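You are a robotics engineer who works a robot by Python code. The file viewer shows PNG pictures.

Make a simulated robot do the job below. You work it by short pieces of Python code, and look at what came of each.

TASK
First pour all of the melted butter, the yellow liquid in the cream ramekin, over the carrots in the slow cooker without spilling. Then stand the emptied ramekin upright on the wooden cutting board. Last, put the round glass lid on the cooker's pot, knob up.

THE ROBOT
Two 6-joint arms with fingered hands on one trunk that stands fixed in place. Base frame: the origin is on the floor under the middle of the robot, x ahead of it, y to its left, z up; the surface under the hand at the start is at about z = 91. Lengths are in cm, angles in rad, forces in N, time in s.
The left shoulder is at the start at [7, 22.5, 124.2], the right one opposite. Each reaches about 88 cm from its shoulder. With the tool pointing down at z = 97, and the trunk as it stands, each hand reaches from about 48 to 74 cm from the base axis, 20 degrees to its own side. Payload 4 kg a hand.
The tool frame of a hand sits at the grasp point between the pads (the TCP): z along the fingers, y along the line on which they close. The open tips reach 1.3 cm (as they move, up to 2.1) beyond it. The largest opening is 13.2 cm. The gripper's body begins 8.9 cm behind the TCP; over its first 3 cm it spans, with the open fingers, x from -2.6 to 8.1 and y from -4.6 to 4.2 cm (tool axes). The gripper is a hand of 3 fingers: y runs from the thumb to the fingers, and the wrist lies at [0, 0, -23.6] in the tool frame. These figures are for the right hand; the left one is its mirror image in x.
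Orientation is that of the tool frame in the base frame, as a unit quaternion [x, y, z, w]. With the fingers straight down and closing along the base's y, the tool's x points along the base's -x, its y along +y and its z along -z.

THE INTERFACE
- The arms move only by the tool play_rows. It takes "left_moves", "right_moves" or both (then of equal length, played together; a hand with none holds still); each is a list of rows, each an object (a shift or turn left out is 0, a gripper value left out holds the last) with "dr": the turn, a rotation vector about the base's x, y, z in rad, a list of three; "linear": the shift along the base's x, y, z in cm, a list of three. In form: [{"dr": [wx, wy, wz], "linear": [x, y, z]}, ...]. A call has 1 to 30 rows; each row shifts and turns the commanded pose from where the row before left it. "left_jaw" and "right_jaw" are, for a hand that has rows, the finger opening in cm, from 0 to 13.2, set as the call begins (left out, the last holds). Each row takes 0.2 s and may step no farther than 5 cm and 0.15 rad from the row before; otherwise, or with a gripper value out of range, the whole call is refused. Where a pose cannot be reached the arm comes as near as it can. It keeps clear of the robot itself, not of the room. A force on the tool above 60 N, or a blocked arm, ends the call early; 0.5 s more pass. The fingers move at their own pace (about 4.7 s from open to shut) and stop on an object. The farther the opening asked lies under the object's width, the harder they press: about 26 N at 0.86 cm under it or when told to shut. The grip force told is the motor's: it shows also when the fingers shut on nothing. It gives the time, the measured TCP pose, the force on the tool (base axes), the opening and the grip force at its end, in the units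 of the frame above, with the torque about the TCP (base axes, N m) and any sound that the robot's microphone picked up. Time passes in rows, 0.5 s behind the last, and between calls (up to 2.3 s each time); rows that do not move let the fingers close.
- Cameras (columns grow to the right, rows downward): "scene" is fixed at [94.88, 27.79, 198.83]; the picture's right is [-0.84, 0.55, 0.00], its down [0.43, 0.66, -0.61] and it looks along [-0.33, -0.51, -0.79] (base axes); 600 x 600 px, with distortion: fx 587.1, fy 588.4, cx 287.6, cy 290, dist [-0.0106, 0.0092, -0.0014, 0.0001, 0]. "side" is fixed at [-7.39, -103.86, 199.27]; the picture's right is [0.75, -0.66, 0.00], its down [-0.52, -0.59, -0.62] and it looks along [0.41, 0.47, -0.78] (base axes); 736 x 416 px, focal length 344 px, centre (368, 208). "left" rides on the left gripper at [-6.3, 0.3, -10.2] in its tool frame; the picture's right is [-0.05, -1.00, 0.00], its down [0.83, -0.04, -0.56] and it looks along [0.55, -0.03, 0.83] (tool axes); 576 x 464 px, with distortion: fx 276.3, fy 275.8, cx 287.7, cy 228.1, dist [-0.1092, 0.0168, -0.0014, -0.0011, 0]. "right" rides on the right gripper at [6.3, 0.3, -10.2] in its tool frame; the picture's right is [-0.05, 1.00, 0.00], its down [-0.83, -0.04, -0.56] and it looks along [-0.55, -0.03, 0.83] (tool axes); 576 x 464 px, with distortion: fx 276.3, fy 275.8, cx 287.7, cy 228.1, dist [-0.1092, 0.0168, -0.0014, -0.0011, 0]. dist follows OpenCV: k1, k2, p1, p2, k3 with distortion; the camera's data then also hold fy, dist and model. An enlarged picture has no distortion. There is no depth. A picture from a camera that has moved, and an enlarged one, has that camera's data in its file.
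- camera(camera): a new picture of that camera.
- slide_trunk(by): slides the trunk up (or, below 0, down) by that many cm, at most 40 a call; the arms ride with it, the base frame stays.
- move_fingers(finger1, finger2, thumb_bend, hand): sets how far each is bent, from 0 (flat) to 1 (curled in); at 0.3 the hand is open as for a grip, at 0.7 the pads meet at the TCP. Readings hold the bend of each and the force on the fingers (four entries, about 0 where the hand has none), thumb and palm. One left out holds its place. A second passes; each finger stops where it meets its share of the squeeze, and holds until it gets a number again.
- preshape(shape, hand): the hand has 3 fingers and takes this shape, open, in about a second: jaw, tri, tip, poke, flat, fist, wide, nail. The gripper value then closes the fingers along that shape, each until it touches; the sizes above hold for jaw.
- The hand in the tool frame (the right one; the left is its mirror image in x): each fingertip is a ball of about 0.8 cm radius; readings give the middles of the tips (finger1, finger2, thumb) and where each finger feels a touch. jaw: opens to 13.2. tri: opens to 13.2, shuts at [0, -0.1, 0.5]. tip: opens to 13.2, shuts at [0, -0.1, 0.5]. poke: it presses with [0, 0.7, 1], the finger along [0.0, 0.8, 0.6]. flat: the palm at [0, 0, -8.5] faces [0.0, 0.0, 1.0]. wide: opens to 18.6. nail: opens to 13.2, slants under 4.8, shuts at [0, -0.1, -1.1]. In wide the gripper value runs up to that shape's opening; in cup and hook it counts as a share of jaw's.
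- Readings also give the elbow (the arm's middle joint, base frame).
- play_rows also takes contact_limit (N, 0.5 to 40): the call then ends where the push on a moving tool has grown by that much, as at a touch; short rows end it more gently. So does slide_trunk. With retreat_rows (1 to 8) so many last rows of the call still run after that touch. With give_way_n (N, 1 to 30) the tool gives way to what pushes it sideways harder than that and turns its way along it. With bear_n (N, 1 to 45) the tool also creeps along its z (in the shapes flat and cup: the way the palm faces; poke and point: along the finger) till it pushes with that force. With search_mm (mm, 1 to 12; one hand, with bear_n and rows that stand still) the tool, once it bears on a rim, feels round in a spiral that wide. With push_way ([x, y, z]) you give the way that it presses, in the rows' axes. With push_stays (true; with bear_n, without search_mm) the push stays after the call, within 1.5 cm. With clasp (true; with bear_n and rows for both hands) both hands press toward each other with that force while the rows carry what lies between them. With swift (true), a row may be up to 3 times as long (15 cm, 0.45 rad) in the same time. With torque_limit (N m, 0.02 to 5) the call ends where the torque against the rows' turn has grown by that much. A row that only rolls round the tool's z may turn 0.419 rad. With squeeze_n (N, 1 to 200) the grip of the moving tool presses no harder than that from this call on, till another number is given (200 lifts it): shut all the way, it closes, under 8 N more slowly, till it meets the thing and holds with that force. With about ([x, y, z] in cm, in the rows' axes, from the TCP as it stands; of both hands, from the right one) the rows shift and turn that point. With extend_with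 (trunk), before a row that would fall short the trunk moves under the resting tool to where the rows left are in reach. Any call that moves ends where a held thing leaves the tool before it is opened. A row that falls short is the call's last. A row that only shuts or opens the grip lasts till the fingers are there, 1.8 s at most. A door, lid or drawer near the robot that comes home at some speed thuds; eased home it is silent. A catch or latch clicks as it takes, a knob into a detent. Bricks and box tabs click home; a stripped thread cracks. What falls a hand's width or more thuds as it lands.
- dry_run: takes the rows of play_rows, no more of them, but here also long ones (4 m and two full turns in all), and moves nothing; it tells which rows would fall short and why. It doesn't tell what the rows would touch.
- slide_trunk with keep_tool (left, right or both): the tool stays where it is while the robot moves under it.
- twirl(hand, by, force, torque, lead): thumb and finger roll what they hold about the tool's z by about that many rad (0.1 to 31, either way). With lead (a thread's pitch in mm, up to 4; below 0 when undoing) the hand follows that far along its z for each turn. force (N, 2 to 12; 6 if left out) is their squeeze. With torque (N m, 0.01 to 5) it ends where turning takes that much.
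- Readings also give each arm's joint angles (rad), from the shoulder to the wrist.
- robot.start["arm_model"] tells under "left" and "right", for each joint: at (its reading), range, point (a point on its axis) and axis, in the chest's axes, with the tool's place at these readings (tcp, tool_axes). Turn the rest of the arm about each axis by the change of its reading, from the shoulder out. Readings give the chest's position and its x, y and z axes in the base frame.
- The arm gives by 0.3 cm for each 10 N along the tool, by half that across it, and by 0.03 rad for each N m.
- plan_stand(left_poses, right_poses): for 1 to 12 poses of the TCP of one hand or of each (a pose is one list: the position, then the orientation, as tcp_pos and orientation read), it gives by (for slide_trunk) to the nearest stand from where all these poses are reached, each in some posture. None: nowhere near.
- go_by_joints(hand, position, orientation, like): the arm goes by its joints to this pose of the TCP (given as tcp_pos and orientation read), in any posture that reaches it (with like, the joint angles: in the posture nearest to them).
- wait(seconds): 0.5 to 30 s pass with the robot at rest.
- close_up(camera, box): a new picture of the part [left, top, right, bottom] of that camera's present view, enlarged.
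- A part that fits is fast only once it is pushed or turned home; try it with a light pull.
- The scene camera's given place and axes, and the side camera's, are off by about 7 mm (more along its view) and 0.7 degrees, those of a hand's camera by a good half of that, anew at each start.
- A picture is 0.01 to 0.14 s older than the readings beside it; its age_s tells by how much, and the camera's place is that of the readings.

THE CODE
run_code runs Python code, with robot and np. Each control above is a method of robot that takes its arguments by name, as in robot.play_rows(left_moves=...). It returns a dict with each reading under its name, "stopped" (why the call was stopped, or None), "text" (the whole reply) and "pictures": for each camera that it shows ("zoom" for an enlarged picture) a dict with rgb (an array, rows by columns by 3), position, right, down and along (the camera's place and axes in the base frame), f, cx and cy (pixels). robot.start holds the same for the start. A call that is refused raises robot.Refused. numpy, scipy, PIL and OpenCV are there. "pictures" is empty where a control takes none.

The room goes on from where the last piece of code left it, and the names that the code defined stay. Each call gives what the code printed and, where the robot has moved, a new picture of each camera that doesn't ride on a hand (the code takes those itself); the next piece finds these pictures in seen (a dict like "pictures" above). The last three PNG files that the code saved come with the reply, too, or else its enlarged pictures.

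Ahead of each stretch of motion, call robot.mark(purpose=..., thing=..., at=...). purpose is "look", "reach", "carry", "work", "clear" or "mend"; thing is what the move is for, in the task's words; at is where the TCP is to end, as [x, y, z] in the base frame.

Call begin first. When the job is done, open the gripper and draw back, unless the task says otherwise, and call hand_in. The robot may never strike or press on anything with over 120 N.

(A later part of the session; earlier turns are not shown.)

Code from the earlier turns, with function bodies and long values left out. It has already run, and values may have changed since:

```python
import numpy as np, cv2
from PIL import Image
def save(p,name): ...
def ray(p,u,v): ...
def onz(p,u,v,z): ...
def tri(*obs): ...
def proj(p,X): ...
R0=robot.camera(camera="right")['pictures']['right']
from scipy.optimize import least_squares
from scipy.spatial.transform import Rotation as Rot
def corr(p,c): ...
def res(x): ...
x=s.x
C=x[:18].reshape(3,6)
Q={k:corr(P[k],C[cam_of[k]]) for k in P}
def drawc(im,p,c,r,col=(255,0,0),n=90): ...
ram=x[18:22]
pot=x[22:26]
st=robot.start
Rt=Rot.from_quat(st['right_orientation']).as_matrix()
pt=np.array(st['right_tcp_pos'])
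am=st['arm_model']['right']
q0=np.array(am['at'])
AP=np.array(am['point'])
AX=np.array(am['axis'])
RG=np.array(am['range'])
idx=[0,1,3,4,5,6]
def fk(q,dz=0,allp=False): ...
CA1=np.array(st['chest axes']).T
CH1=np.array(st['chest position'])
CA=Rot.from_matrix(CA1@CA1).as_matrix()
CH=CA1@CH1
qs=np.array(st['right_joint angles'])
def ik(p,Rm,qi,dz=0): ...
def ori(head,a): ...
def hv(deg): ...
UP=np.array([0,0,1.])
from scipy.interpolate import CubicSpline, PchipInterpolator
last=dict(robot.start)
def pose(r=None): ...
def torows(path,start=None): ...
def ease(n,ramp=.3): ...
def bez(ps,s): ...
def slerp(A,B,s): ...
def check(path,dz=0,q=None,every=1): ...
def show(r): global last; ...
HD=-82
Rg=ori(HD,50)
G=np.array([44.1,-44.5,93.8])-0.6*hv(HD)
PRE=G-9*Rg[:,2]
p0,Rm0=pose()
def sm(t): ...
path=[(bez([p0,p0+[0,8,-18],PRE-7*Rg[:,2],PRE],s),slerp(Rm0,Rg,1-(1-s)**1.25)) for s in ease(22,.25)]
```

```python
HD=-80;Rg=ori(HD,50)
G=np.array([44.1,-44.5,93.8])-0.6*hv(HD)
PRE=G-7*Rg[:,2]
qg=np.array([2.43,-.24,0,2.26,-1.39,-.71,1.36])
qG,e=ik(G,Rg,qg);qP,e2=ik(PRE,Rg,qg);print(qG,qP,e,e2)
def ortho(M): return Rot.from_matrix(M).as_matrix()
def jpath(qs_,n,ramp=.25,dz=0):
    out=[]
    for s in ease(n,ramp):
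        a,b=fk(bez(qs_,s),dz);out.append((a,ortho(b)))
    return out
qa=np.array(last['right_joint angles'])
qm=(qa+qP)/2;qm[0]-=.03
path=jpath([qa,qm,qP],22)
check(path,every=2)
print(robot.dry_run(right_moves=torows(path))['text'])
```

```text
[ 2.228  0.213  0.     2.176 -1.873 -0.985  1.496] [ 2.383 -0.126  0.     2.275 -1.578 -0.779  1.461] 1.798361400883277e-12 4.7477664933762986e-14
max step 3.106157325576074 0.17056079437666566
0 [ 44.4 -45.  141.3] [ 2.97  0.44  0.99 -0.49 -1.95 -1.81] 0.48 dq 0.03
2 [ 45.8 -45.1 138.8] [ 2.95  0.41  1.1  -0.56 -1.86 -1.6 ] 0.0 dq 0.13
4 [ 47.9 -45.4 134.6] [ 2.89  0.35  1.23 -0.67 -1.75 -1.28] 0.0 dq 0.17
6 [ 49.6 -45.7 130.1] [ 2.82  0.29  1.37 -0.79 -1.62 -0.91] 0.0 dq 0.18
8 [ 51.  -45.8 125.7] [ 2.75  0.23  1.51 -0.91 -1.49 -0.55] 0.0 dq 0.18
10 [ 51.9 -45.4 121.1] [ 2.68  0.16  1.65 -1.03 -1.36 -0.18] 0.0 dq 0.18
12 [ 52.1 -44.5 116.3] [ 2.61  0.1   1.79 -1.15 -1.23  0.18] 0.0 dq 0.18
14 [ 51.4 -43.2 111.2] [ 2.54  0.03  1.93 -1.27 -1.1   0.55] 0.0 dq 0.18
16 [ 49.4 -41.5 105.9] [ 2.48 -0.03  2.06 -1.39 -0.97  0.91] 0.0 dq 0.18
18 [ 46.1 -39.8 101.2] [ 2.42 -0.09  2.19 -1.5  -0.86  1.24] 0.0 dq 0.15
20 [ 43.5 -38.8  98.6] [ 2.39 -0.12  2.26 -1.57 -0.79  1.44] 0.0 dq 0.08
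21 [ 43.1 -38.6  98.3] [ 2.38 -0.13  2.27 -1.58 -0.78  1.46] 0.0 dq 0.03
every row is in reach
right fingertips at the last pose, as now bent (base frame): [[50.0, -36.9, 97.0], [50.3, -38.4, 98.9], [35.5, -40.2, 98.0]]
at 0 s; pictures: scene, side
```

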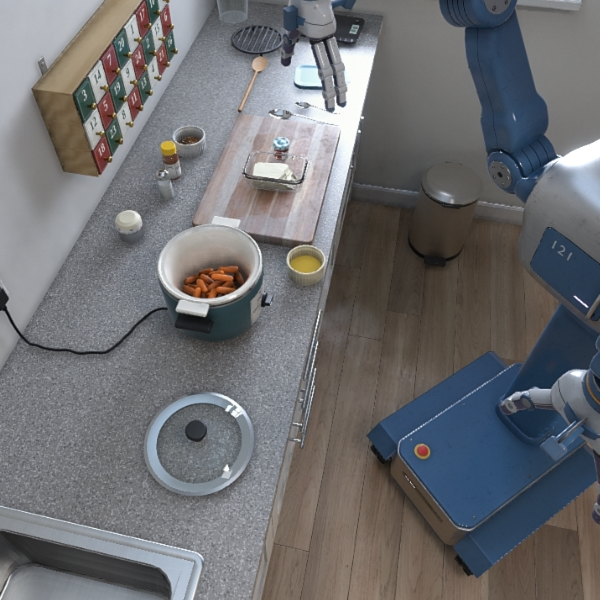

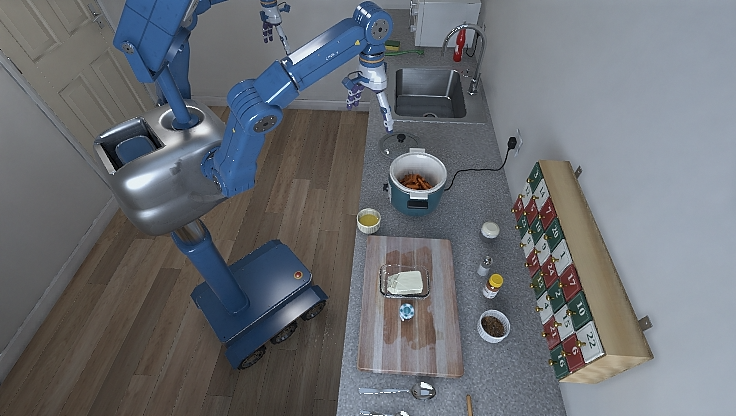

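```python
def handpts(gap=13.2):
    t=gap/2+.8;pts=[]
    for xx,sg in((1.2,1),(-1.2,1),(0,-1)):
        for s in np.linspace(0,1,6): pts.append([xx,sg*(t*(1-s)+3.8*s),.9*(1-s)-9.5*s,1.0+.3*s])
    pts+=[[6.3,.3,-10.6,2.4],[6.3,2,-10.6,2.2],[6.3,-2,-10.6,2.2],[0,2,-12,3.2],[0,-2,-12,3.2],[0,0,-16,4.2],[0,0,-23.6,5.5]]
    return np.array(pts)
def cyl_d(X,c,r,ztop):
    dr_=np.linalg.norm(X[:,:2]-np.array(c[:2]),axis=1)-r;dz_=X[:,2]-ztop
    return np.where((dr_>0)&(dz_>0),np.hypot(dr_,dz_),np.maximum(dr_,dz_))
def clear(path,gap=13.2,obs=None):
    H=handpts(gap);out={}
    obs=obs or dict(pot=(pot,11,106.8),h1=([57.7,-55.7],4,106.8),dial=([58.5,-38.7],2.5,99),ram=(ram,4.55,95.4))
    for n,(c,r,zt) in obs.items():
        out[n]=round(min((cyl_d(H[:,:3]@b.T+a,c,r,zt)-H[:,3]).min() for a,b in path),1)
    return out
path=[]
for s in ease(22,.25):
    Rr=ori(HD*(1-(1-s)**1.5),-1.8+51.8*s**1.3)
    path.append((bez([p0,p0+[7,-1.5,-14],PRE+[0,0,12],PRE],s),Rr))
check(path,every=2);print(clear(path))
print(robot.dry_run(right_moves=torows(path))['text'])
```

```text
max step 2.6269286321976377 0.11160831709595888
0 [ 44.3 -45.  141.4] [ 2.97  0.45  0.98 -0.47 -1.95 -1.81] 0.56 dq 0.04
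2 [ 45.4 -45.1 138.9] [ 2.97  0.47  1.05 -0.48 -1.86 -1.67] 0.98 dq 0.09
4 [ 46.5 -45.  134.5] [ 2.97  0.5   1.18 -0.5  -1.71 -1.42] 2.28 dq 0.13
6 [ 47.  -44.4 129.4] [ 2.97  0.52  1.36 -0.57 -1.52 -1.13] 3.99 dq 0.15
8 [ 46.8 -43.5 124.3] [ 2.97  0.52  1.58 -0.68 -1.31 -0.79] 5.23 dq 0.18
10 [ 46.2 -42.3 119.3] [ 2.97  0.5   1.84 -0.88 -1.1  -0.36] 5.18 dq 0.23
12 [ 45.4 -41.2 114.2] [ 2.97  0.48  2.11 -1.17 -0.96  0.15] 3.2 dq 0.26
14 [ 44.4 -40.1 109.4] [ 2.94  0.46  2.31 -1.44 -0.92  0.59] 0.0 dq 0.21
16 [ 43.6 -39.2 104.7] [ 2.72  0.19  2.35 -1.54 -0.8   1.02] 0.0 dq 0.21
18 [ 43.2 -38.7 100.8] [ 2.52 -0.03  2.32 -1.57 -0.76  1.32] 0.0 dq 0.13
20 [ 43.1 -38.6  98.6] [ 2.4  -0.12  2.28 -1.58 -0.77  1.45] 0.0 dq 0.05
21 [ 43.1 -38.6  98.3] [ 2.38 -0.13  2.27 -1.58 -0.78  1.46] 0.0 dq 0.02
{'pot': np.float64(5.2), 'h1': np.float64(13.1), 'dial': np.float64(4.4), 'ram': np.float64(4.1)}
right hand would fall short: row 5, 6, 7, 8, 9, 10, 11, 12, 13, 14, 15, 16, 17, 18, 19, 20 (row 5: joint 1 at its end (1 is at the shoulder); short by 1.3 cm and 0.052 rad; another posture of the arm reaches the last pose; with extend_with the robot looks for a place from which the rows are in reach)
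right fingertips at the last pose, as now bent (base frame): [[50.0, -36.9, 97.0], [50.3, -38.4, 98.9], [35.4, -40.2, 98.0]]
at 0 s; pictures: scene, side
```

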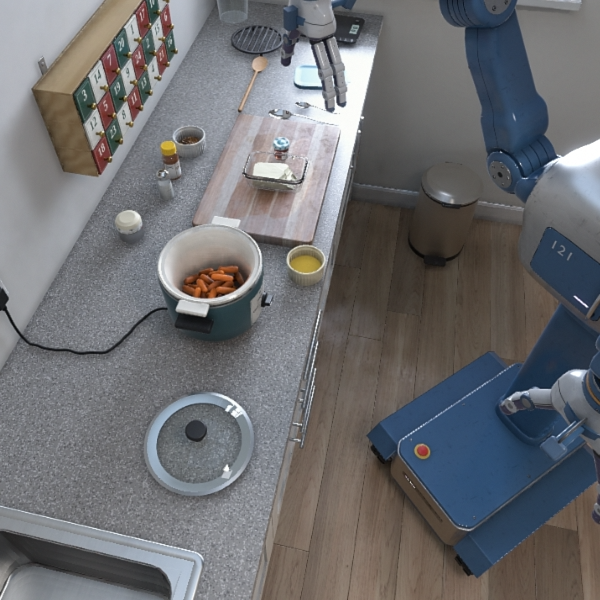

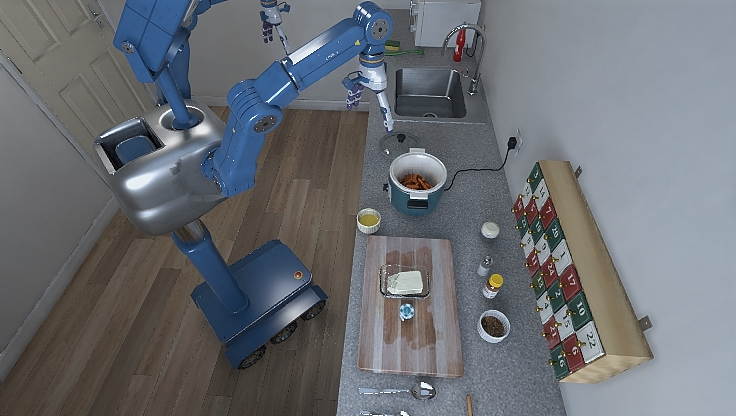

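```python
def quiet(path,dz=0,q=None):
    q=np.array(last['right_joint angles']) if q is None else q;es=[];Qs=[]
    for a,b in path:
        q,e=ik(a,b,q,dz);es.append(e);Qs.append(q)
    return np.array(es),np.array(Qs)
def mk(bx,ly):
    return [(bez([p0,p0+[bx,1,-14],PRE+[0,0,12],PRE],s),Rot.from_rotvec([0,ly*6.75*s*(1-s)**2,0]).as_matrix()@slerp(Rm0,Rg,s)) for s in ease(22,.25)]
for bx,ly in[(10,.1),(14,.1),(10,.2),(14,.2),(18,.1),(18,.15)]:
    pa=mk(bx,ly);es,Qs=quiet(pa);print(bx,ly,es[2:].max().round(2),Qs[4:,0].max().round(2),clear(pa))
path=mk(14,.2);check(path,every=3)
print(robot.dry_run(right_moves=torows(path))['text'])
```

```text
10 0.1 2.82 2.97 {'pot': np.float64(5.8), 'h1': np.float64(13.3), 'dial': np.float64(4.4), 'ram': np.float64(4.1)}
14 0.1 1.56 2.97 {'pot': np.float64(5.3), 'h1': np.float64(13.3), 'dial': np.float64(4.4), 'ram': np.float64(4.1)}
10 0.2 1.3 2.97 {'pot': np.float64(5.8), 'h1': np.float64(13.3), 'dial': np.float64(4.4), 'ram': np.float64(4.1)}
14 0.2 0.19 2.97 {'pot': np.float64(5.3), 'h1': np.float64(13.3), 'dial': np.float64(4.4), 'ram': np.float64(4.1)}
18 0.1 0.38 2.97 {'pot': np.float64(4.7), 'h1': np.float64(13.3), 'dial': np.float64(4.4), 'ram': np.float64(4.1)}
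18 0.15 0.0 2.96 {'pot': np.float64(4.7), 'h1': np.float64(13.3), 'dial': np.float64(4.4), 'ram': np.float64(4.1)}
max step 2.6676089437588124 0.1040258295381236
0 [ 44.5 -44.9 141.4] [ 2.97  0.44  0.99 -0.48 -1.95 -1.83] 0.39 dq 0.03
3 [ 47.9 -44.4 136.8] [ 2.91  0.42  1.1  -0.5  -1.81 -1.64] 0.0 dq 0.08
6 [ 50.  -43.3 129.4] [ 2.92  0.4   1.38 -0.59 -1.54 -1.29] 0.0 dq 0.13
9 [ 49.5 -41.9 121.8] [ 2.97  0.4   1.75 -0.78 -1.23 -0.82] 0.01 dq 0.17
12 [ 47.3 -40.5 114.2] [ 2.95  0.36  2.09 -1.09 -0.98 -0.17] 0.0 dq 0.24
15 [ 44.8 -39.3 107. ] [ 2.78  0.19  2.31 -1.44 -0.81  0.63] 0.0 dq 0.28
18 [ 43.3 -38.7 100.8] [ 2.5  -0.06  2.33 -1.6  -0.76  1.29] 0.0 dq 0.17
21 [ 43.1 -38.6  98.3] [ 2.38 -0.13  2.27 -1.58 -0.78  1.46] 0.0 dq 0.02
every row is in reach
right fingertips at the last pose, as now bent (base frame): [[50.0, -37.0, 97.0], [50.3, -38.5, 98.9], [35.5, -40.2, 98.0]]
at 0 s; pictures: scene, side
```

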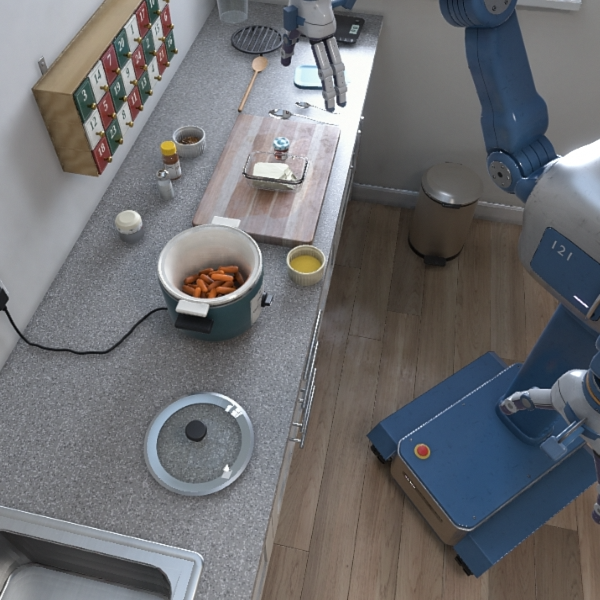

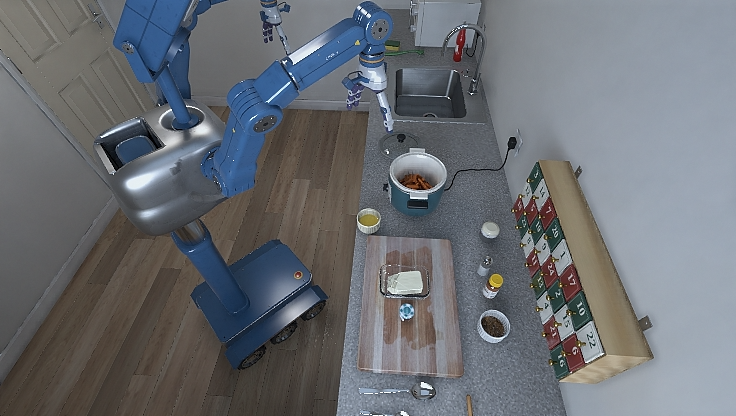

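```python
path=mk(17,.2)
robot.mark(purpose="reach",thing="cream ramekin",at=[float(v) for v in G])
show(robot.play_rows(right_moves=torows(path),right_jaw=12.2))
R1=robot.camera(camera="right")['pictures']['right']
im=R1['rgb'].copy();drawc(im,R1,ram,ram[3]);drawc(im,R1,[ram[0],ram[1],90.8],4.1,(0,255,0));Image.fromarray(im).resize((1152,928)).save('r1.png')
print({a:b for a,b in R1.items() if a!='rgb'})
```

```text
stopped: None
t: 5.5
right_tcp_pos: [42.92, -38.64, 98.36]
right_orientation: [0.584, 0.692, -0.274, 0.323]
right_contact_force: [0.2, -0.5, -0.4]
right_wrist_torque: [0.03, -0.02, 0.01]
right_finger_gap: 12.03
right_grip_force: 0.1
right_shape: jaw
right_bend: [0.33, 0.33, 0.34]
right_finger forces: [0.1, 0.1, 0.0, 0.0, 0.0, 0.0]
right_fingertips: [[1.18, 6.89, 0.51], [-1.24, 6.94, 0.54], [-0.1, -6.93, 0.41]]
right_joint angles: [2.382, -0.124, 0.0, 2.274, -1.573, -0.784, 1.457]
right_elbow: [31.26, -18.39, 145.02]
right joints allow a turn about the tool's z of: [1.571, -4.363]
trunk travel left (down, up): [-77.5, 6.5]
chest position: [2.41, -0.1, 124.17]
chest axes: [[0.9998, 0.0002, -0.0191], [-0.0002, 1.0, 0.0001], [0.0191, -0.0001, 0.9998]]
{'position': array([ 41.15, -26.82, 100.04]), 'right': array([0.99 , 0.135, 0.036]), 'down': array([-0.021, -0.112,  0.994]), 'along': array([ 0.138, -0.985, -0.108]), 'f': 276.3, 'cx': 287.7, 'cy': 228.1, 'fy': 275.8, 'dist': array([-0.109,  0.017, -0.001, -0.001,  0.   ]), 'model': 'radial', 'age_s': 0.035}
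at 6 s; pictures: scene, side, r1.png
```

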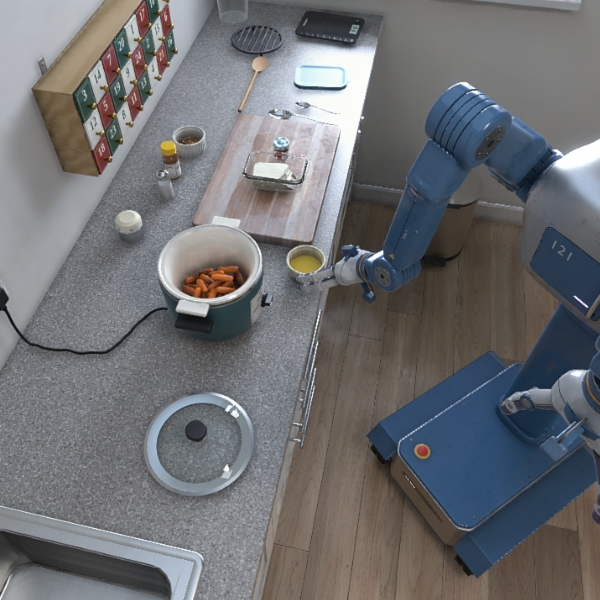

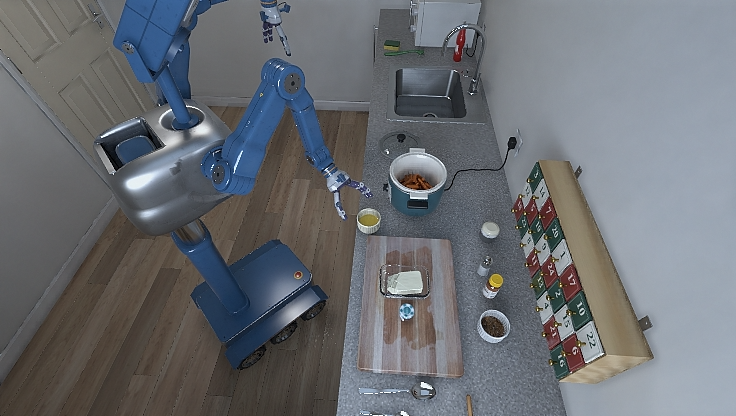

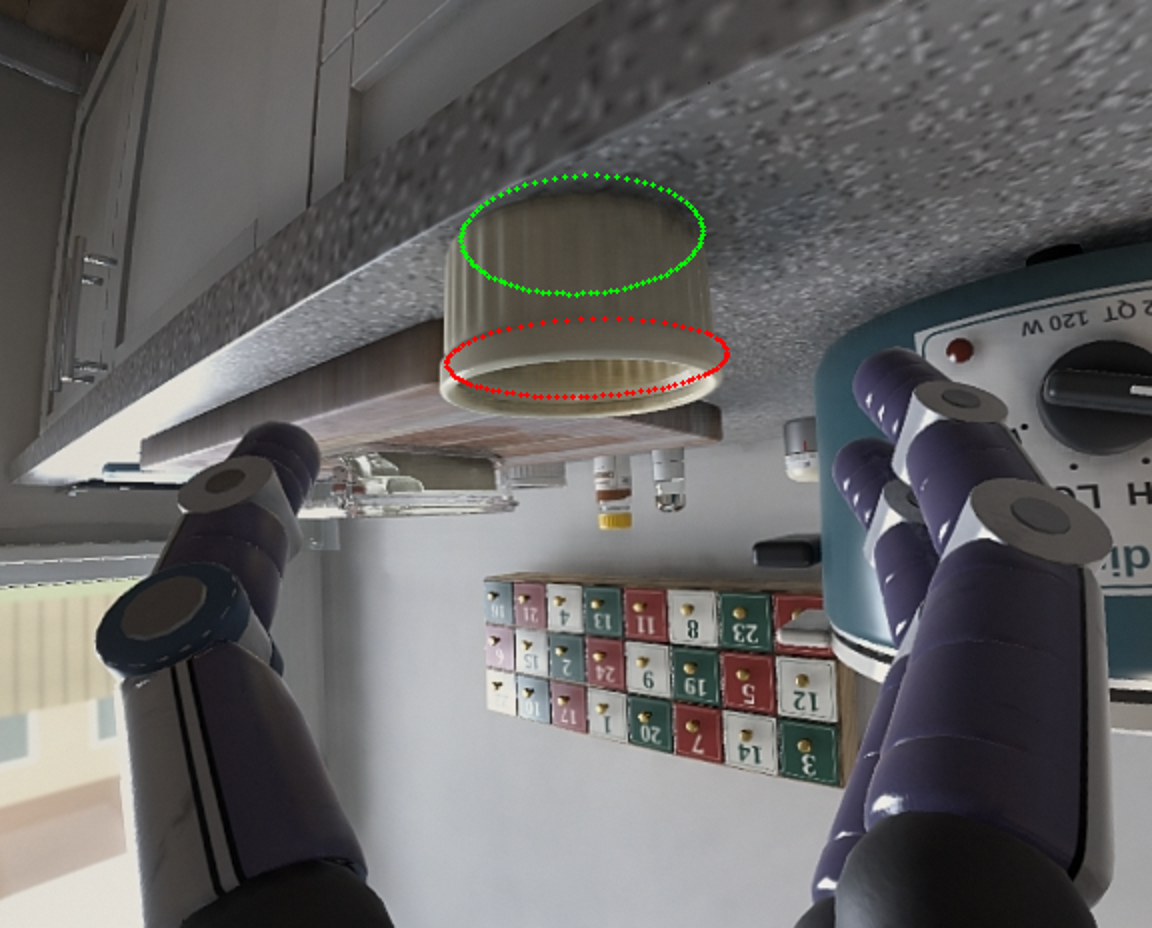

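```python
p,Rm=pose();tips=np.array(last['right_fingertips'])@Rm.T+p
print(tips,proj(R1,tips)*2)
z=robot.close_up(camera="right",box=[100,60,480,366])['pictures']['zoom'];R1z=z
im=z['rgb'].copy()
for t,(u,v) in zip(tips,proj(z,tips)):
    cv2.circle(im,(int(u),int(v)),int(.8*z['f']/((t-z['position'])@z['along'])),(255,255,0),1)
drawc(im,z,[43.95,-44.5,95.8],4.5);drawc(im,z,[43.95,-44.5,91.1],3.8,(0,255,0))
Image.fromarray(im).resize((1152,928)).save('r1z.png')
print('led',tri((R1,480,175),(Q['rp'],370,47),(Q['dr'],489,74)),proj(R1,x[34:37])*2)
```

```text
[[ 49.65  -37.129  97.114]
 [ 49.966 -38.672  98.952]
 [ 36.151 -40.172  98.188]] [[890.512 367.739]
 [866.808 458.179]
 [286.039 445.576]]
led (array([ 56.73, -42.23,  94.93]), [0.08, 0.02, 0.08]) [[958.639 343.908]]
at 6 s; pictures: r1z.png
```

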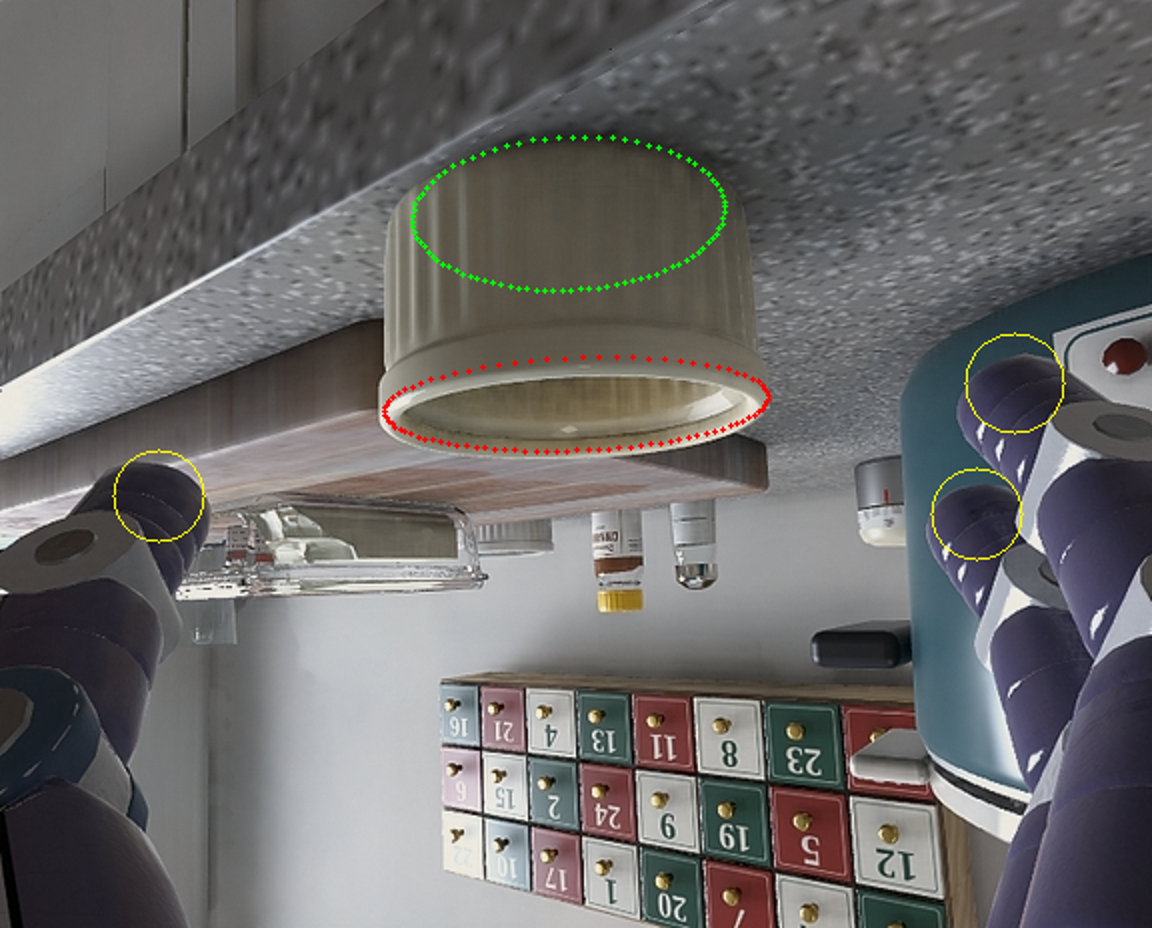

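```python
RC=np.array([44.0,-44.5,90.87])
G=np.array([RC[0],RC[1],93.9])-0.55*hv(HD)
p,Rm=pose()
path=[(p+(G-p)*s,slerp(Rm,Rg,s)) for s in ease(8,.35)]
show(robot.play_rows(right_moves=torows(path),right_jaw=11.0,contact_limit=6))
if last['stopped'] is None:
    show(robot.play_rows(right_moves=[{}]*5,right_jaw=0,squeeze_n=14))
R2=robot.camera(camera="right")['pictures']['right'];save(R2,'r2.png')
save(robot.close_up(camera="scene",box=[256,214,356,314])['pictures']['zoom'],'s2.png')
save(robot.close_up(camera="side",box=[308,186,430,255])['pictures']['zoom'],'d2.png')
```

```text
stopped: None
t: 8.8
right_tcp_pos: [43.91, -43.88, 93.82]
right_orientation: [0.581, 0.696, -0.271, 0.323]
right_contact_force: [0.7, 0.3, 0.1]
right_wrist_torque: [0.01, -0.01, 0.0]
right_finger_gap: 10.91
right_grip_force: 0.0
right_shape: jaw
right_bend: [0.37, 0.37, 0.38]
right_finger forces: [0.0, 0.0, 0.1, 0.0, 0.1, 0.0]
right_fingertips: [[1.21, 6.24, 0.62], [-1.19, 6.17, 0.58], [-0.05, -6.44, 0.41]]
right_joint angles: [2.231, 0.216, 0.0, 2.182, -1.878, -0.986, 1.494]
right_elbow: [33.6, -29.39, 141.24]
right joints allow a turn about the tool's z of: [1.571, -4.363]
trunk travel left (down, up): [-77.5, 6.5]
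chest position: [2.42, -0.12, 124.17]
chest axes: [[0.9998, 0.0002, -0.0192], [-0.0002, 1.0, 0.0002], [0.0192, -0.0002, 0.9998]]
stopped: None
t: 12.2
right_tcp_pos: [43.92, -43.73, 93.76]
right_orientation: [0.58, 0.696, -0.271, 0.324]
right_contact_force: [1.5, 1.1, 0.0]
right_mean force: [0.03, 0.06, -0.03]
right_wrist_torque: [-0.01, 0.02, 0.01]
right_finger_gap: 7.9
right_grip_force: 13.7
right_shape: jaw
right_bend: [0.47, 0.46, 0.46]
right_finger forces: [7.3, 7.4, 0.0, 0.1, 14.1, 0.0]
right_fingertips: [[1.15, 4.56, 0.56], [-1.18, 4.85, 0.54], [0.0, -5.03, 0.42]]
right_touch: [[1.13, 4.03, 0.59], [-1.09, 4.32, 0.38], [0.02, -4.49, 0.14]]
right_joint angles: [2.232, 0.218, 0.0, 2.183, -1.881, -0.988, 1.496]
right_elbow: [33.66, -29.47, 140.91]
right joints allow a turn about the tool's z of: [1.571, -4.363]
trunk travel left (down, up): [-77.5, 6.5]
chest position: [2.43, -0.09, 124.17]
chest axes: [[0.9998, 0.0001, -0.0193], [-0.0001, 1.0, 0.0], [0.0193, 0.0, 0.9998]]
at 12 s; pictures: scene, side, r2.png, s2.png, d2.png
```

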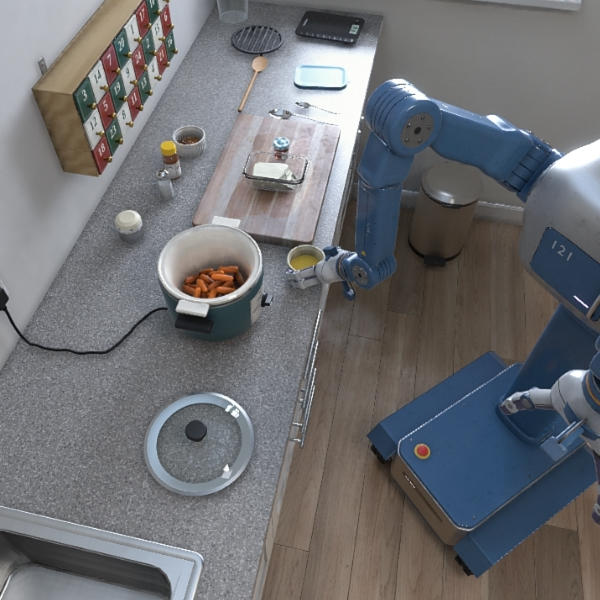

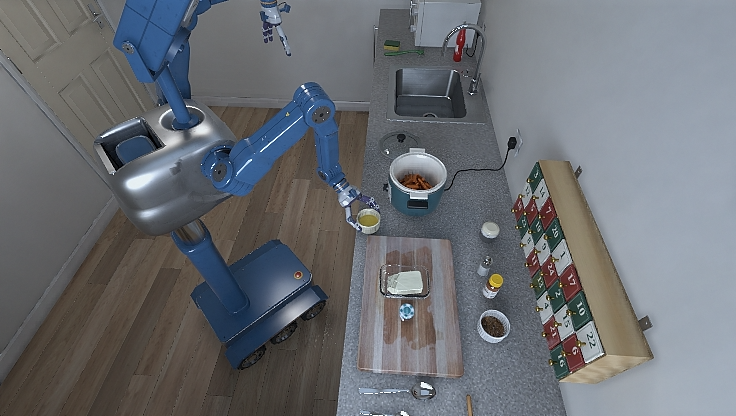

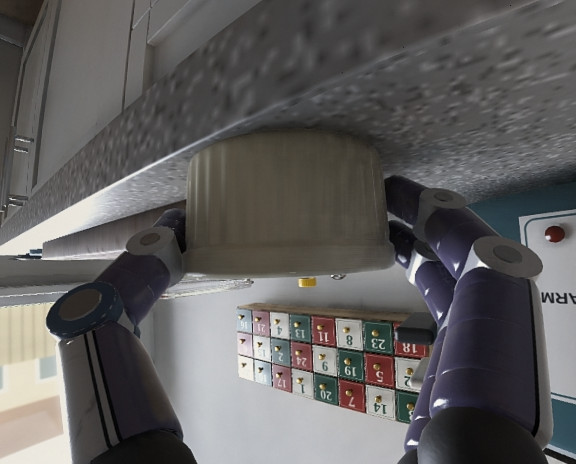

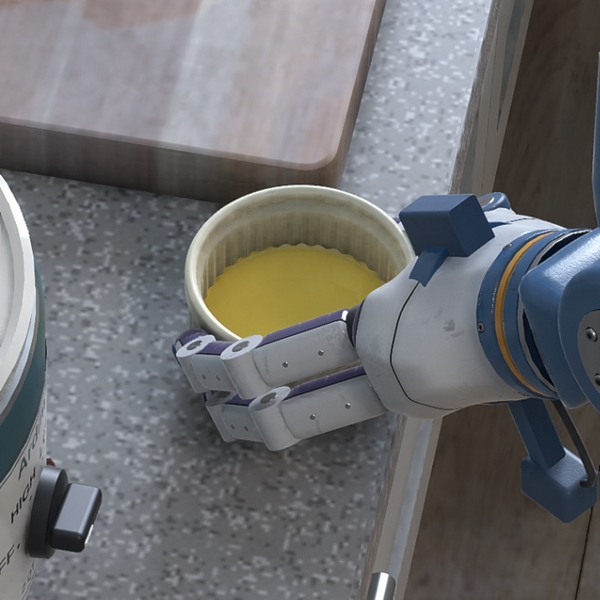

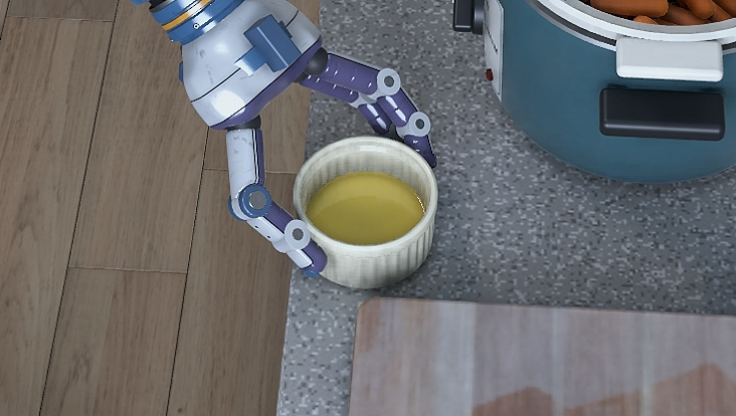

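```python
pG,RG_=pose()
RIM=np.array([43.85,-44.55,95.6])
rim_t=RG_.T@(RIM-pG);up_t=RG_.T@UP
for a,b in[((420,195),(275,65)),((474,195),(243,25)),((400,213),(295,50)),((457,222),(265,12))]:
    X,e=tri((Q['sr'],*a),(Q['dr'],*b));print('box',RG_.T@(X-pG),e)
def body(gap=8.2,with_ram=True):
    H=list(handpts(gap))+[[-5,0,-12.5,1.8],[-5,0,-15.5,1.8],[0,-6.6,-2,1.3],[0,-6.8,-4.8,1.6],[1.2,6.6,-4.8,1.5],[-1.2,6.6,-4.8,1.5]]
    if with_ram:
        for a in np.arange(0,360,15):
            for h,r in((0,4.5),(-2.3,4.3),(-4.6,4.1)): H.append(list(rim_t+RG_.T@(r*hv(a)+h*UP))+[0])
    return np.array(H)
wall=np.array([np.r_[pot[:2],0]+r*hv(a)+zz*UP for a in np.arange(0,360,4) for r,zz in((10.8,107),(9.8,106.8),(9.2,105),(8.9,103),(8.5,101))]+[[55.4,-53.8,106.8],[59.6,-58,106.8],[57.5,-56,106.8],[73.6,-35.6,106.8],[78,-39.7,106.8]])
def potclear(path,H):
    return np.array([(np.linalg.norm((H[:,:3]@b.T+a)[:,None]-wall[None],axis=2)-H[:,3:4]).min() for a,b in path]).round(1)
DD=-108;d=hv(DD);kx=np.cross(UP,d)
lip_t=rim_t+RG_.T@(4.35*d)
lz=PchipInterpolator([0,25,50,75,95,110,125],[114.3,111,107.6,106.2,106.3,107.4,109.5])
ld=PchipInterpolator([0,50,90,125],[0.,-1.0,-1.0,-1.5])
def pourpose(th):
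    Rr=Rot.from_rotvec(kx*np.radians(th)).as_matrix()@RG_
    lip=np.array([66.5,-46.7,float(lz(th))])+d*float(ld(th))
    return lip-Rr@lip_t,Rr
pp=[pourpose(t) for t in range(0,126,5)]
print(potclear(pp,body()))
P0=pourpose(0)[0]
carry=[(bez([pG,pG+[0,0,14],pG+[-1,0,24],P0+[-12,0,.5],P0],s),RG_) for s in np.linspace(0,1,200)]
def resample(path,n,ramp=.3,w=20):
    L=np.r_[0,np.cumsum([np.hypot(np.linalg.norm(b[0]-a[0]),w*Rot.from_matrix(b[1]@a[1].T).magnitude()) for a,b in zip(path,path[1:])])]
    out=[]
    for s in ease(n,ramp):
        f=np.interp(s*L[-1],L,np.arange(len(L)));i=min(int(f),len(L)-2);f-=i
        out.append((path[i][0]*(1-f)+path[i+1][0]*f,slerp(path[i][1],path[i+1][1],f)))
    return out
carry=resample(carry,24)
q=check(carry,every=3);print(potclear(carry,body()))
es,Qs=quiet(pp,0,q);print(es.round(1));print(Qs[::3][:,idx].round(2))
print(robot.dry_run(right_moves=torows(carry[1::2]+pp[2::2]))['text'])
print('carrot top',tri((Q['rp'],300,197),(Q['z1'],247,321),(Q['z2'],375,197)))
```

```text
box [ -4.565  -0.728 -10.425] [0.48, 0.48]
box [ -4.518  -0.787 -13.545] [0.44, 0.44]
box [ -4.665   0.67  -10.481] [0.2, 0.2]
box [ -4.319   0.701 -13.474] [0.04, 0.04]
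[3.2 3.1 3.1 3.  2.8 2.6 2.4 2.1 1.9 1.7 1.8 1.9 2.  2.1 2.1 2.2 2.4 2.5 2.6 2.7 2.9 3.2 3.6 3.9 4.3 4. ]
max step 2.1252326072745595 0.0
0 [ 43.9 -43.7  94. ] [ 2.23  0.21  2.19 -1.87 -0.98  1.5 ] 0.0 dq 0.01
3 [ 43.9 -43.7  97.2] [ 2.35  0.22  2.23 -1.83 -0.99  1.41] 0.0 dq 0.05
6 [ 44.1 -43.7 103.1] [ 2.55  0.24  2.28 -1.72 -1.01  1.24] 0.0 dq 0.07
9 [ 45.4 -43.5 109.3] [ 2.72  0.21  2.25 -1.54 -1.01  1.  ] 0.0 dq 0.08
12 [ 50.2 -42.9 113.1] [ 2.73  0.13  2.07 -1.34 -0.99  0.77] 0.0 dq 0.08
15 [ 56.5 -42.3 113.5] [ 2.59  0.07  1.81 -1.21 -0.99  0.62] 0.0 dq 0.09
18 [ 62.7 -41.9 112.9] [ 2.43  0.04  1.54 -1.12 -1.03  0.49] 0.0 dq 0.09
21 [ 67.  -41.7 112.5] [ 2.3   0.03  1.31 -1.05 -1.07  0.38] 0.0 dq 0.06
23 [ 67.9 -41.7 112.5] [ 2.28  0.03  1.25 -1.04 -1.09  0.35] 0.0 dq 0.01
[8.7 8.5 8.3 7.9 7.  6.2 5.8 5.9 5.4 5.2 4.7 4.3 3.9 3.7 3.8 3.7 3.6 3.3 3.3 3.3 3.3 3.3 3.2 3.2]
[0. 0. 0. 0. 0. 0. 0. 0. 0. 0. 0. 0. 0. 0. 0. 0. 0. 0. 0. 0. 0. 0. 0. 0. 0. 0.]
[[ 2.28  0.03  1.25 -1.04 -1.09  0.35]
 [ 2.35  0.11  1.29 -0.86 -0.94  0.28]
 [ 2.42  0.23  1.33 -0.68 -0.82  0.16]
 [ 2.46  0.37  1.35 -0.48 -0.72 -0.01]
 [ 2.49  0.53  1.35 -0.23 -0.7  -0.25]
 [ 2.49  0.68  1.3   0.04 -0.75 -0.5 ]
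 [ 2.45  0.8   1.22  0.31 -0.88 -0.7 ]
 [ 2.35  0.88  1.11  0.58 -1.06 -0.84]
 [ 2.22  0.91  0.99  0.86 -1.28 -0.89]]
every row is in reach
right fingertips at the last pose, as now bent (base frame): [[69.9, -47.8, 116.9], [70.5, -49.0, 114.9], [62.7, -43.6, 111.9]]
carrot top (array([ 64.36, -46.87,  99.96]), [0.07, 0.07, 0.04])
at 12 s; pictures: scene, side
```

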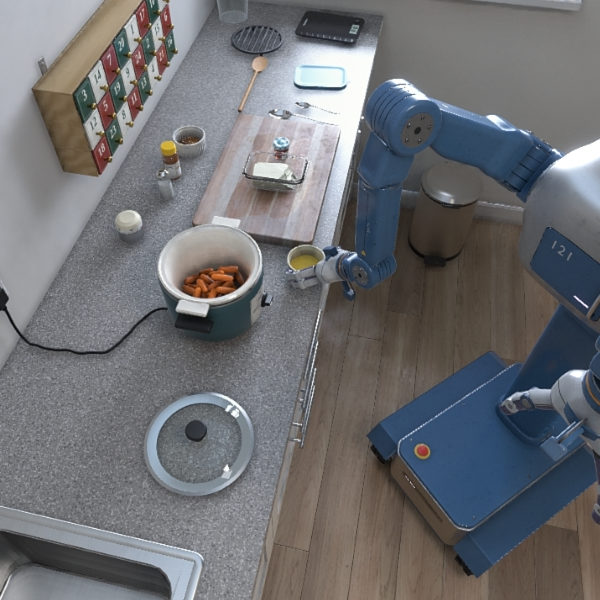

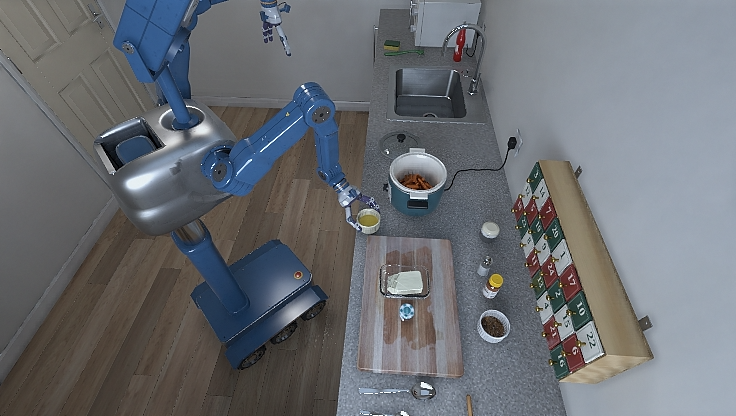

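```python
robot.mark(purpose="carry",thing="cream ramekin with melted butter",at=[float(v) for v in P0])
show(robot.play_rows(right_moves=torows(carry)))
R3=robot.camera(camera="right")['pictures']['right'];save(R3,'r3.png')
def overlay(cam,box,name):
    z=robot.close_up(camera=cam,box=box)['pictures']['zoom'];qz=corr(z,C[0 if cam=='scene' else 1])
    p,Rm=pose();im=z['rgb'].copy()
    X=np.array([p+Rm@(rim_t+RG_.T@(4.5*hv(a)-.3*UP)) for a in range(0,360,10)])
    for u,v in proj(qz,X): cv2.circle(im,(int(round(u)),int(round(v))),1,(255,0,0),-1)
    Image.fromarray(im).save(name);return qz
overlay('scene',[140,180,300,340],'s3.png');overlay('side',[340,120,490,205],'d3.png')
```

```text
stopped: None
t: 17.8
right_tcp_pos: [67.72, -41.99, 112.51]
right_orientation: [0.58, 0.696, -0.272, 0.323]
right_contact_force: [0.2, 0.2, -2.0]
right_wrist_torque: [0.02, 0.01, -0.01]
right_finger_gap: 7.9
right_grip_force: 14.1
right_shape: jaw
right_bend: [0.47, 0.46, 0.46]
right_finger forces: [7.1, 7.3, 0.0, 0.0, 14.2, 0.1]
right_fingertips: [[1.15, 4.56, 0.56], [-1.18, 4.85, 0.54], [0.0, -5.03, 0.42]]
right_touch: [[1.11, 4.03, 0.61], [-1.07, 4.2, 0.38], [0.04, -4.47, 0.06]]
right_joint angles: [2.281, 0.035, 0.0, 1.26, -1.042, -1.084, 0.354]
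right_elbow: [33.37, -23.92, 143.02]
right joints allow a turn about the tool's z of: [2.618, -3.316]
trunk travel left (down, up): [-77.5, 6.5]
chest position: [2.46, -0.11, 124.17]
chest axes: [[0.9998, 0.0001, -0.0195], [-0.0001, 1.0, 0.0002], [0.0195, -0.0002, 0.9998]]
at 18 s; pictures: scene, side, r3.png, s3.png, d3.png
```

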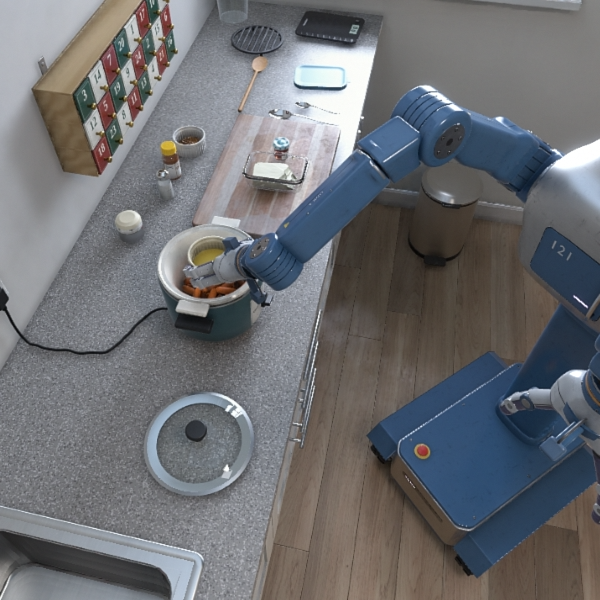

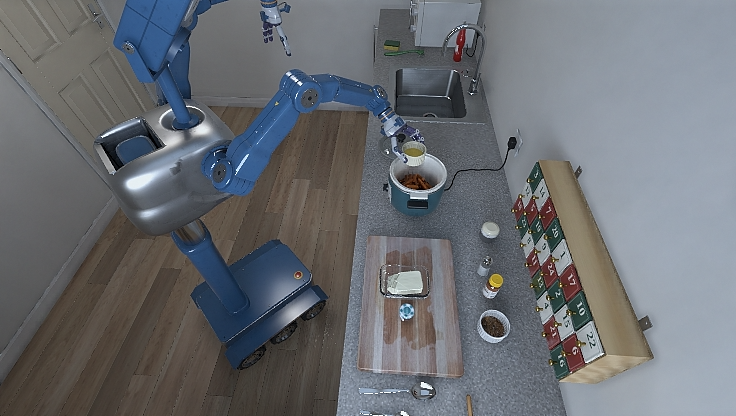

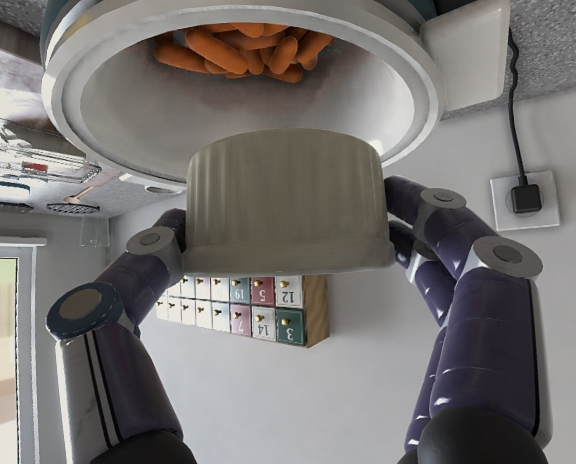

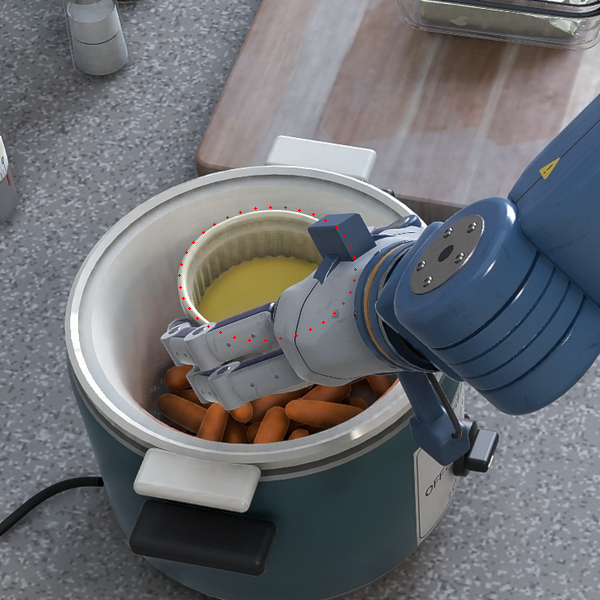

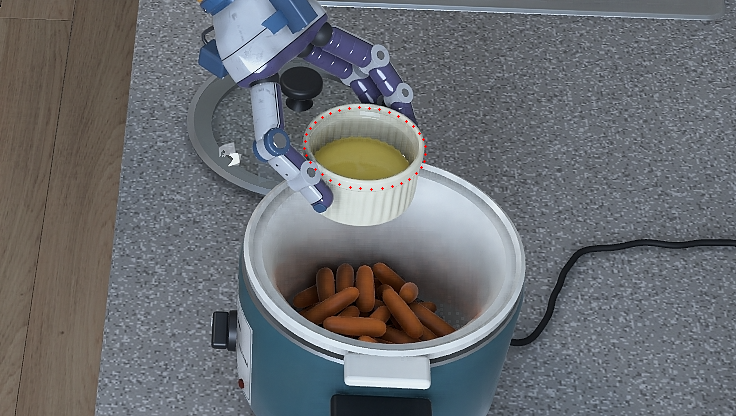

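```python
im=R3['rgb'].copy();drawc(im,R3,pot+[0,0,.3,0],pot[3]);Image.fromarray(im).save('r3o.png')
lz=PchipInterpolator([0,25,50,75,95,110,125],[114.3,111.3,108.2,106.8,106.7,107.6,109.5])
ths=np.cumsum([2,4.5,6.5,7,7,6.5,5.5,4]+[3.0]*17+[4,5,5,4,2.5]);print(ths)
pp=[pourpose(t) for t in ths]
print(potclear(pp,body()))
robot.mark(purpose="work",thing="pour the melted butter over the carrots",at=[float(v) for v in pp[-1][0]])
show(robot.play_rows(right_moves=torows(pp)))
save(robot.close_up(camera='side',box=[350,135,472,204])['pictures']['zoom'],'d4a.png')
show(robot.wait(seconds=2.5))
save(robot.close_up(camera='side',box=[350,135,472,204])['pictures']['zoom'],'d4.png')
save(robot.close_up(camera='scene',box=[140,180,300,340])['pictures']['zoom'],'s4.png')
```

```text
[  2.    6.5  13.   20.   27.   33.5  39.   43.   46.   49.   52.   55.   58.   61.   64.   67.   70.   73.   76.   79.   82.   85.   88.   91.
  94.   98.  103.  108.  112.  114.5]
[3.2 3.2 3.2 3.  2.8 2.5 2.3 2.1 2.1 2.1 2.2 2.3 2.3 2.3 2.4 2.5 2.6 2.6 2.7 2.7 2.8 2.9 2.9 3.  3.  3.1 3.3 3.6 3.9 4. ]
stopped: None
t: 24.1
right_tcp_pos: [66.65, -45.81, 113.51]
right_orientation: [0.644, 0.507, 0.562, -0.11]
right_contact_force: [0.1, 0.0, -2.4]
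right_wrist_torque: [-0.04, 0.02, 0.0]
right_finger_gap: 7.88
right_grip_force: 13.7
right_shape: jaw
right_bend: [0.47, 0.46, 0.46]
right_finger forces: [6.3, 7.3, 0.0, 0.1, 14.4, 0.1]
right_fingertips: [[1.15, 4.56, 0.56], [-1.18, 4.85, 0.54], [0.0, -5.03, 0.42]]
right_touch: [[1.13, 4.0, 0.63], [-1.09, 4.31, 0.41], [0.01, -4.44, 0.13]]
right_joint angles: [2.264, 0.897, 0.0, 1.025, 0.77, -1.208, -0.876]
right_elbow: [24.71, -47.86, 134.69]
right joints allow a turn about the tool's z of: [3.84, -2.094]
trunk travel left (down, up): [-77.5, 6.5]
chest position: [2.46, -0.13, 124.17]
chest axes: [[0.9998, 0.0, -0.0195], [0.0, 1.0, 0.0004], [0.0195, -0.0004, 0.9998]]
stopped: None
t: 27.4
right_tcp_pos: [66.63, -45.79, 113.49]
right_orientation: [0.644, 0.507, 0.562, -0.11]
right_contact_force: [-0.6, 0.1, -2.1]
right_mean force: [-0.07, -0.09, -1.8]
right_wrist_torque: [-0.03, -0.01, 0.01]
right_finger_gap: 7.88
right_grip_force: 14.5
right_shape: jaw
right_bend: [0.47, 0.46, 0.46]
right_finger forces: [6.4, 7.2, 0.0, 0.0, 14.4, 0.0]
right_fingertips: [[1.15, 4.56, 0.56], [-1.18, 4.85, 0.54], [0.0, -5.03, 0.42]]
right_touch: [[1.14, 3.97, 0.56], [-1.08, 4.3, 0.39], [0.0, -4.57, 0.1]]
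right_joint angles: [2.264, 0.897, 0.0, 1.026, 0.768, -1.206, -0.876]
right_elbow: [24.71, -47.86, 134.69]
trunk travel left (down, up): [-77.5, 6.5]
chest position: [2.45, -0.11, 124.17]
chest axes: [[0.9998, 0.0, -0.0194], [0.0, 1.0, 0.0002], [0.0194, -0.0002, 0.9998]]
at 27 s; pictures: scene, side, d4a.png, d4.png, s4.png
```

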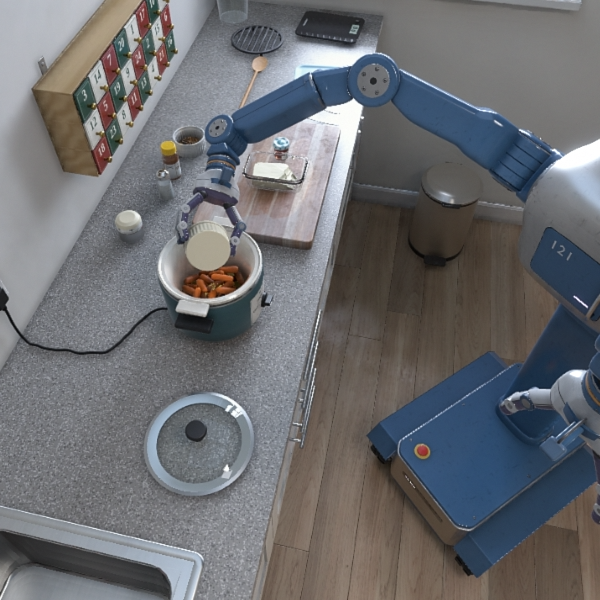

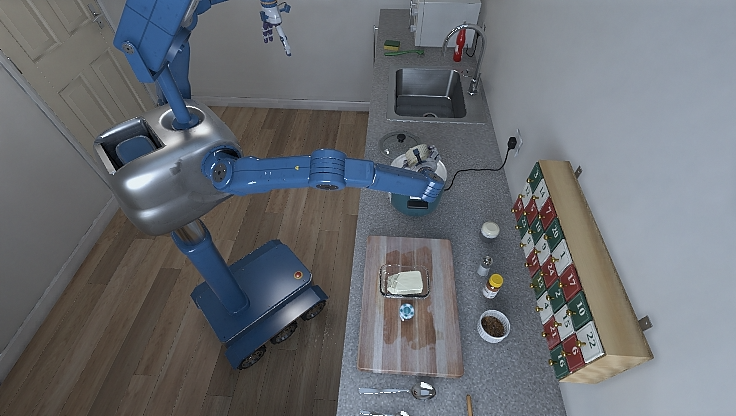

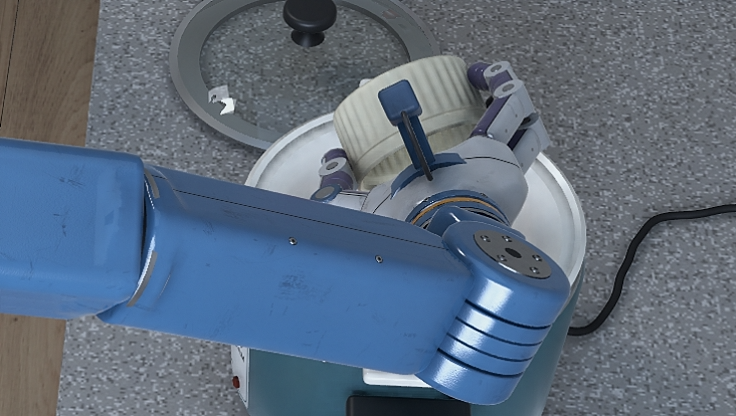

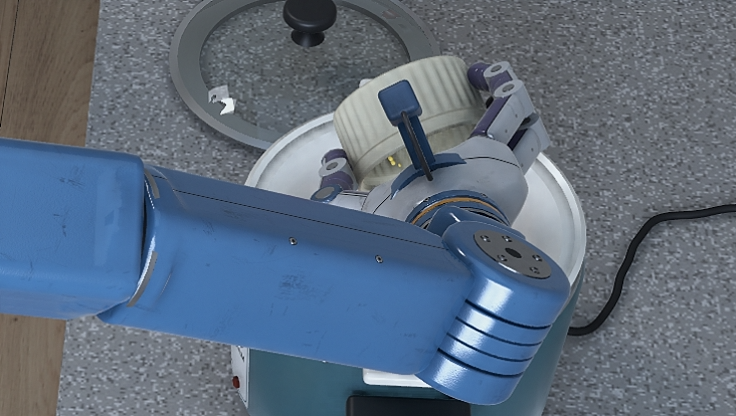

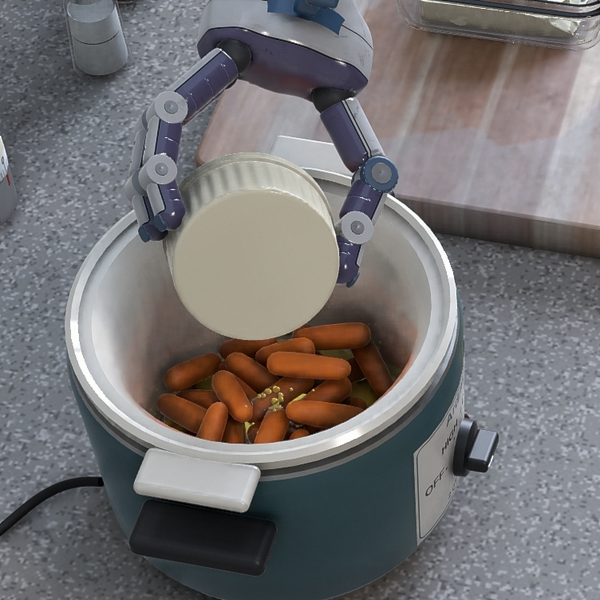

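```python
r=robot.close_up(camera='side',box=[380,145,450,185]);print(r['text'][:200]);save(r['pictures']['zoom'],'d5.png')
save(robot.close_up(camera='scene',box=[165,215,265,315])['pictures']['zoom'],'s5.png')
save(robot.camera(camera='right')['pictures']['right'],'r5.png')
```

```text
10.40 times; it has an f, cx and cy of its own
at 27 s; pictures: d5.png, s5.png, r5.png
```

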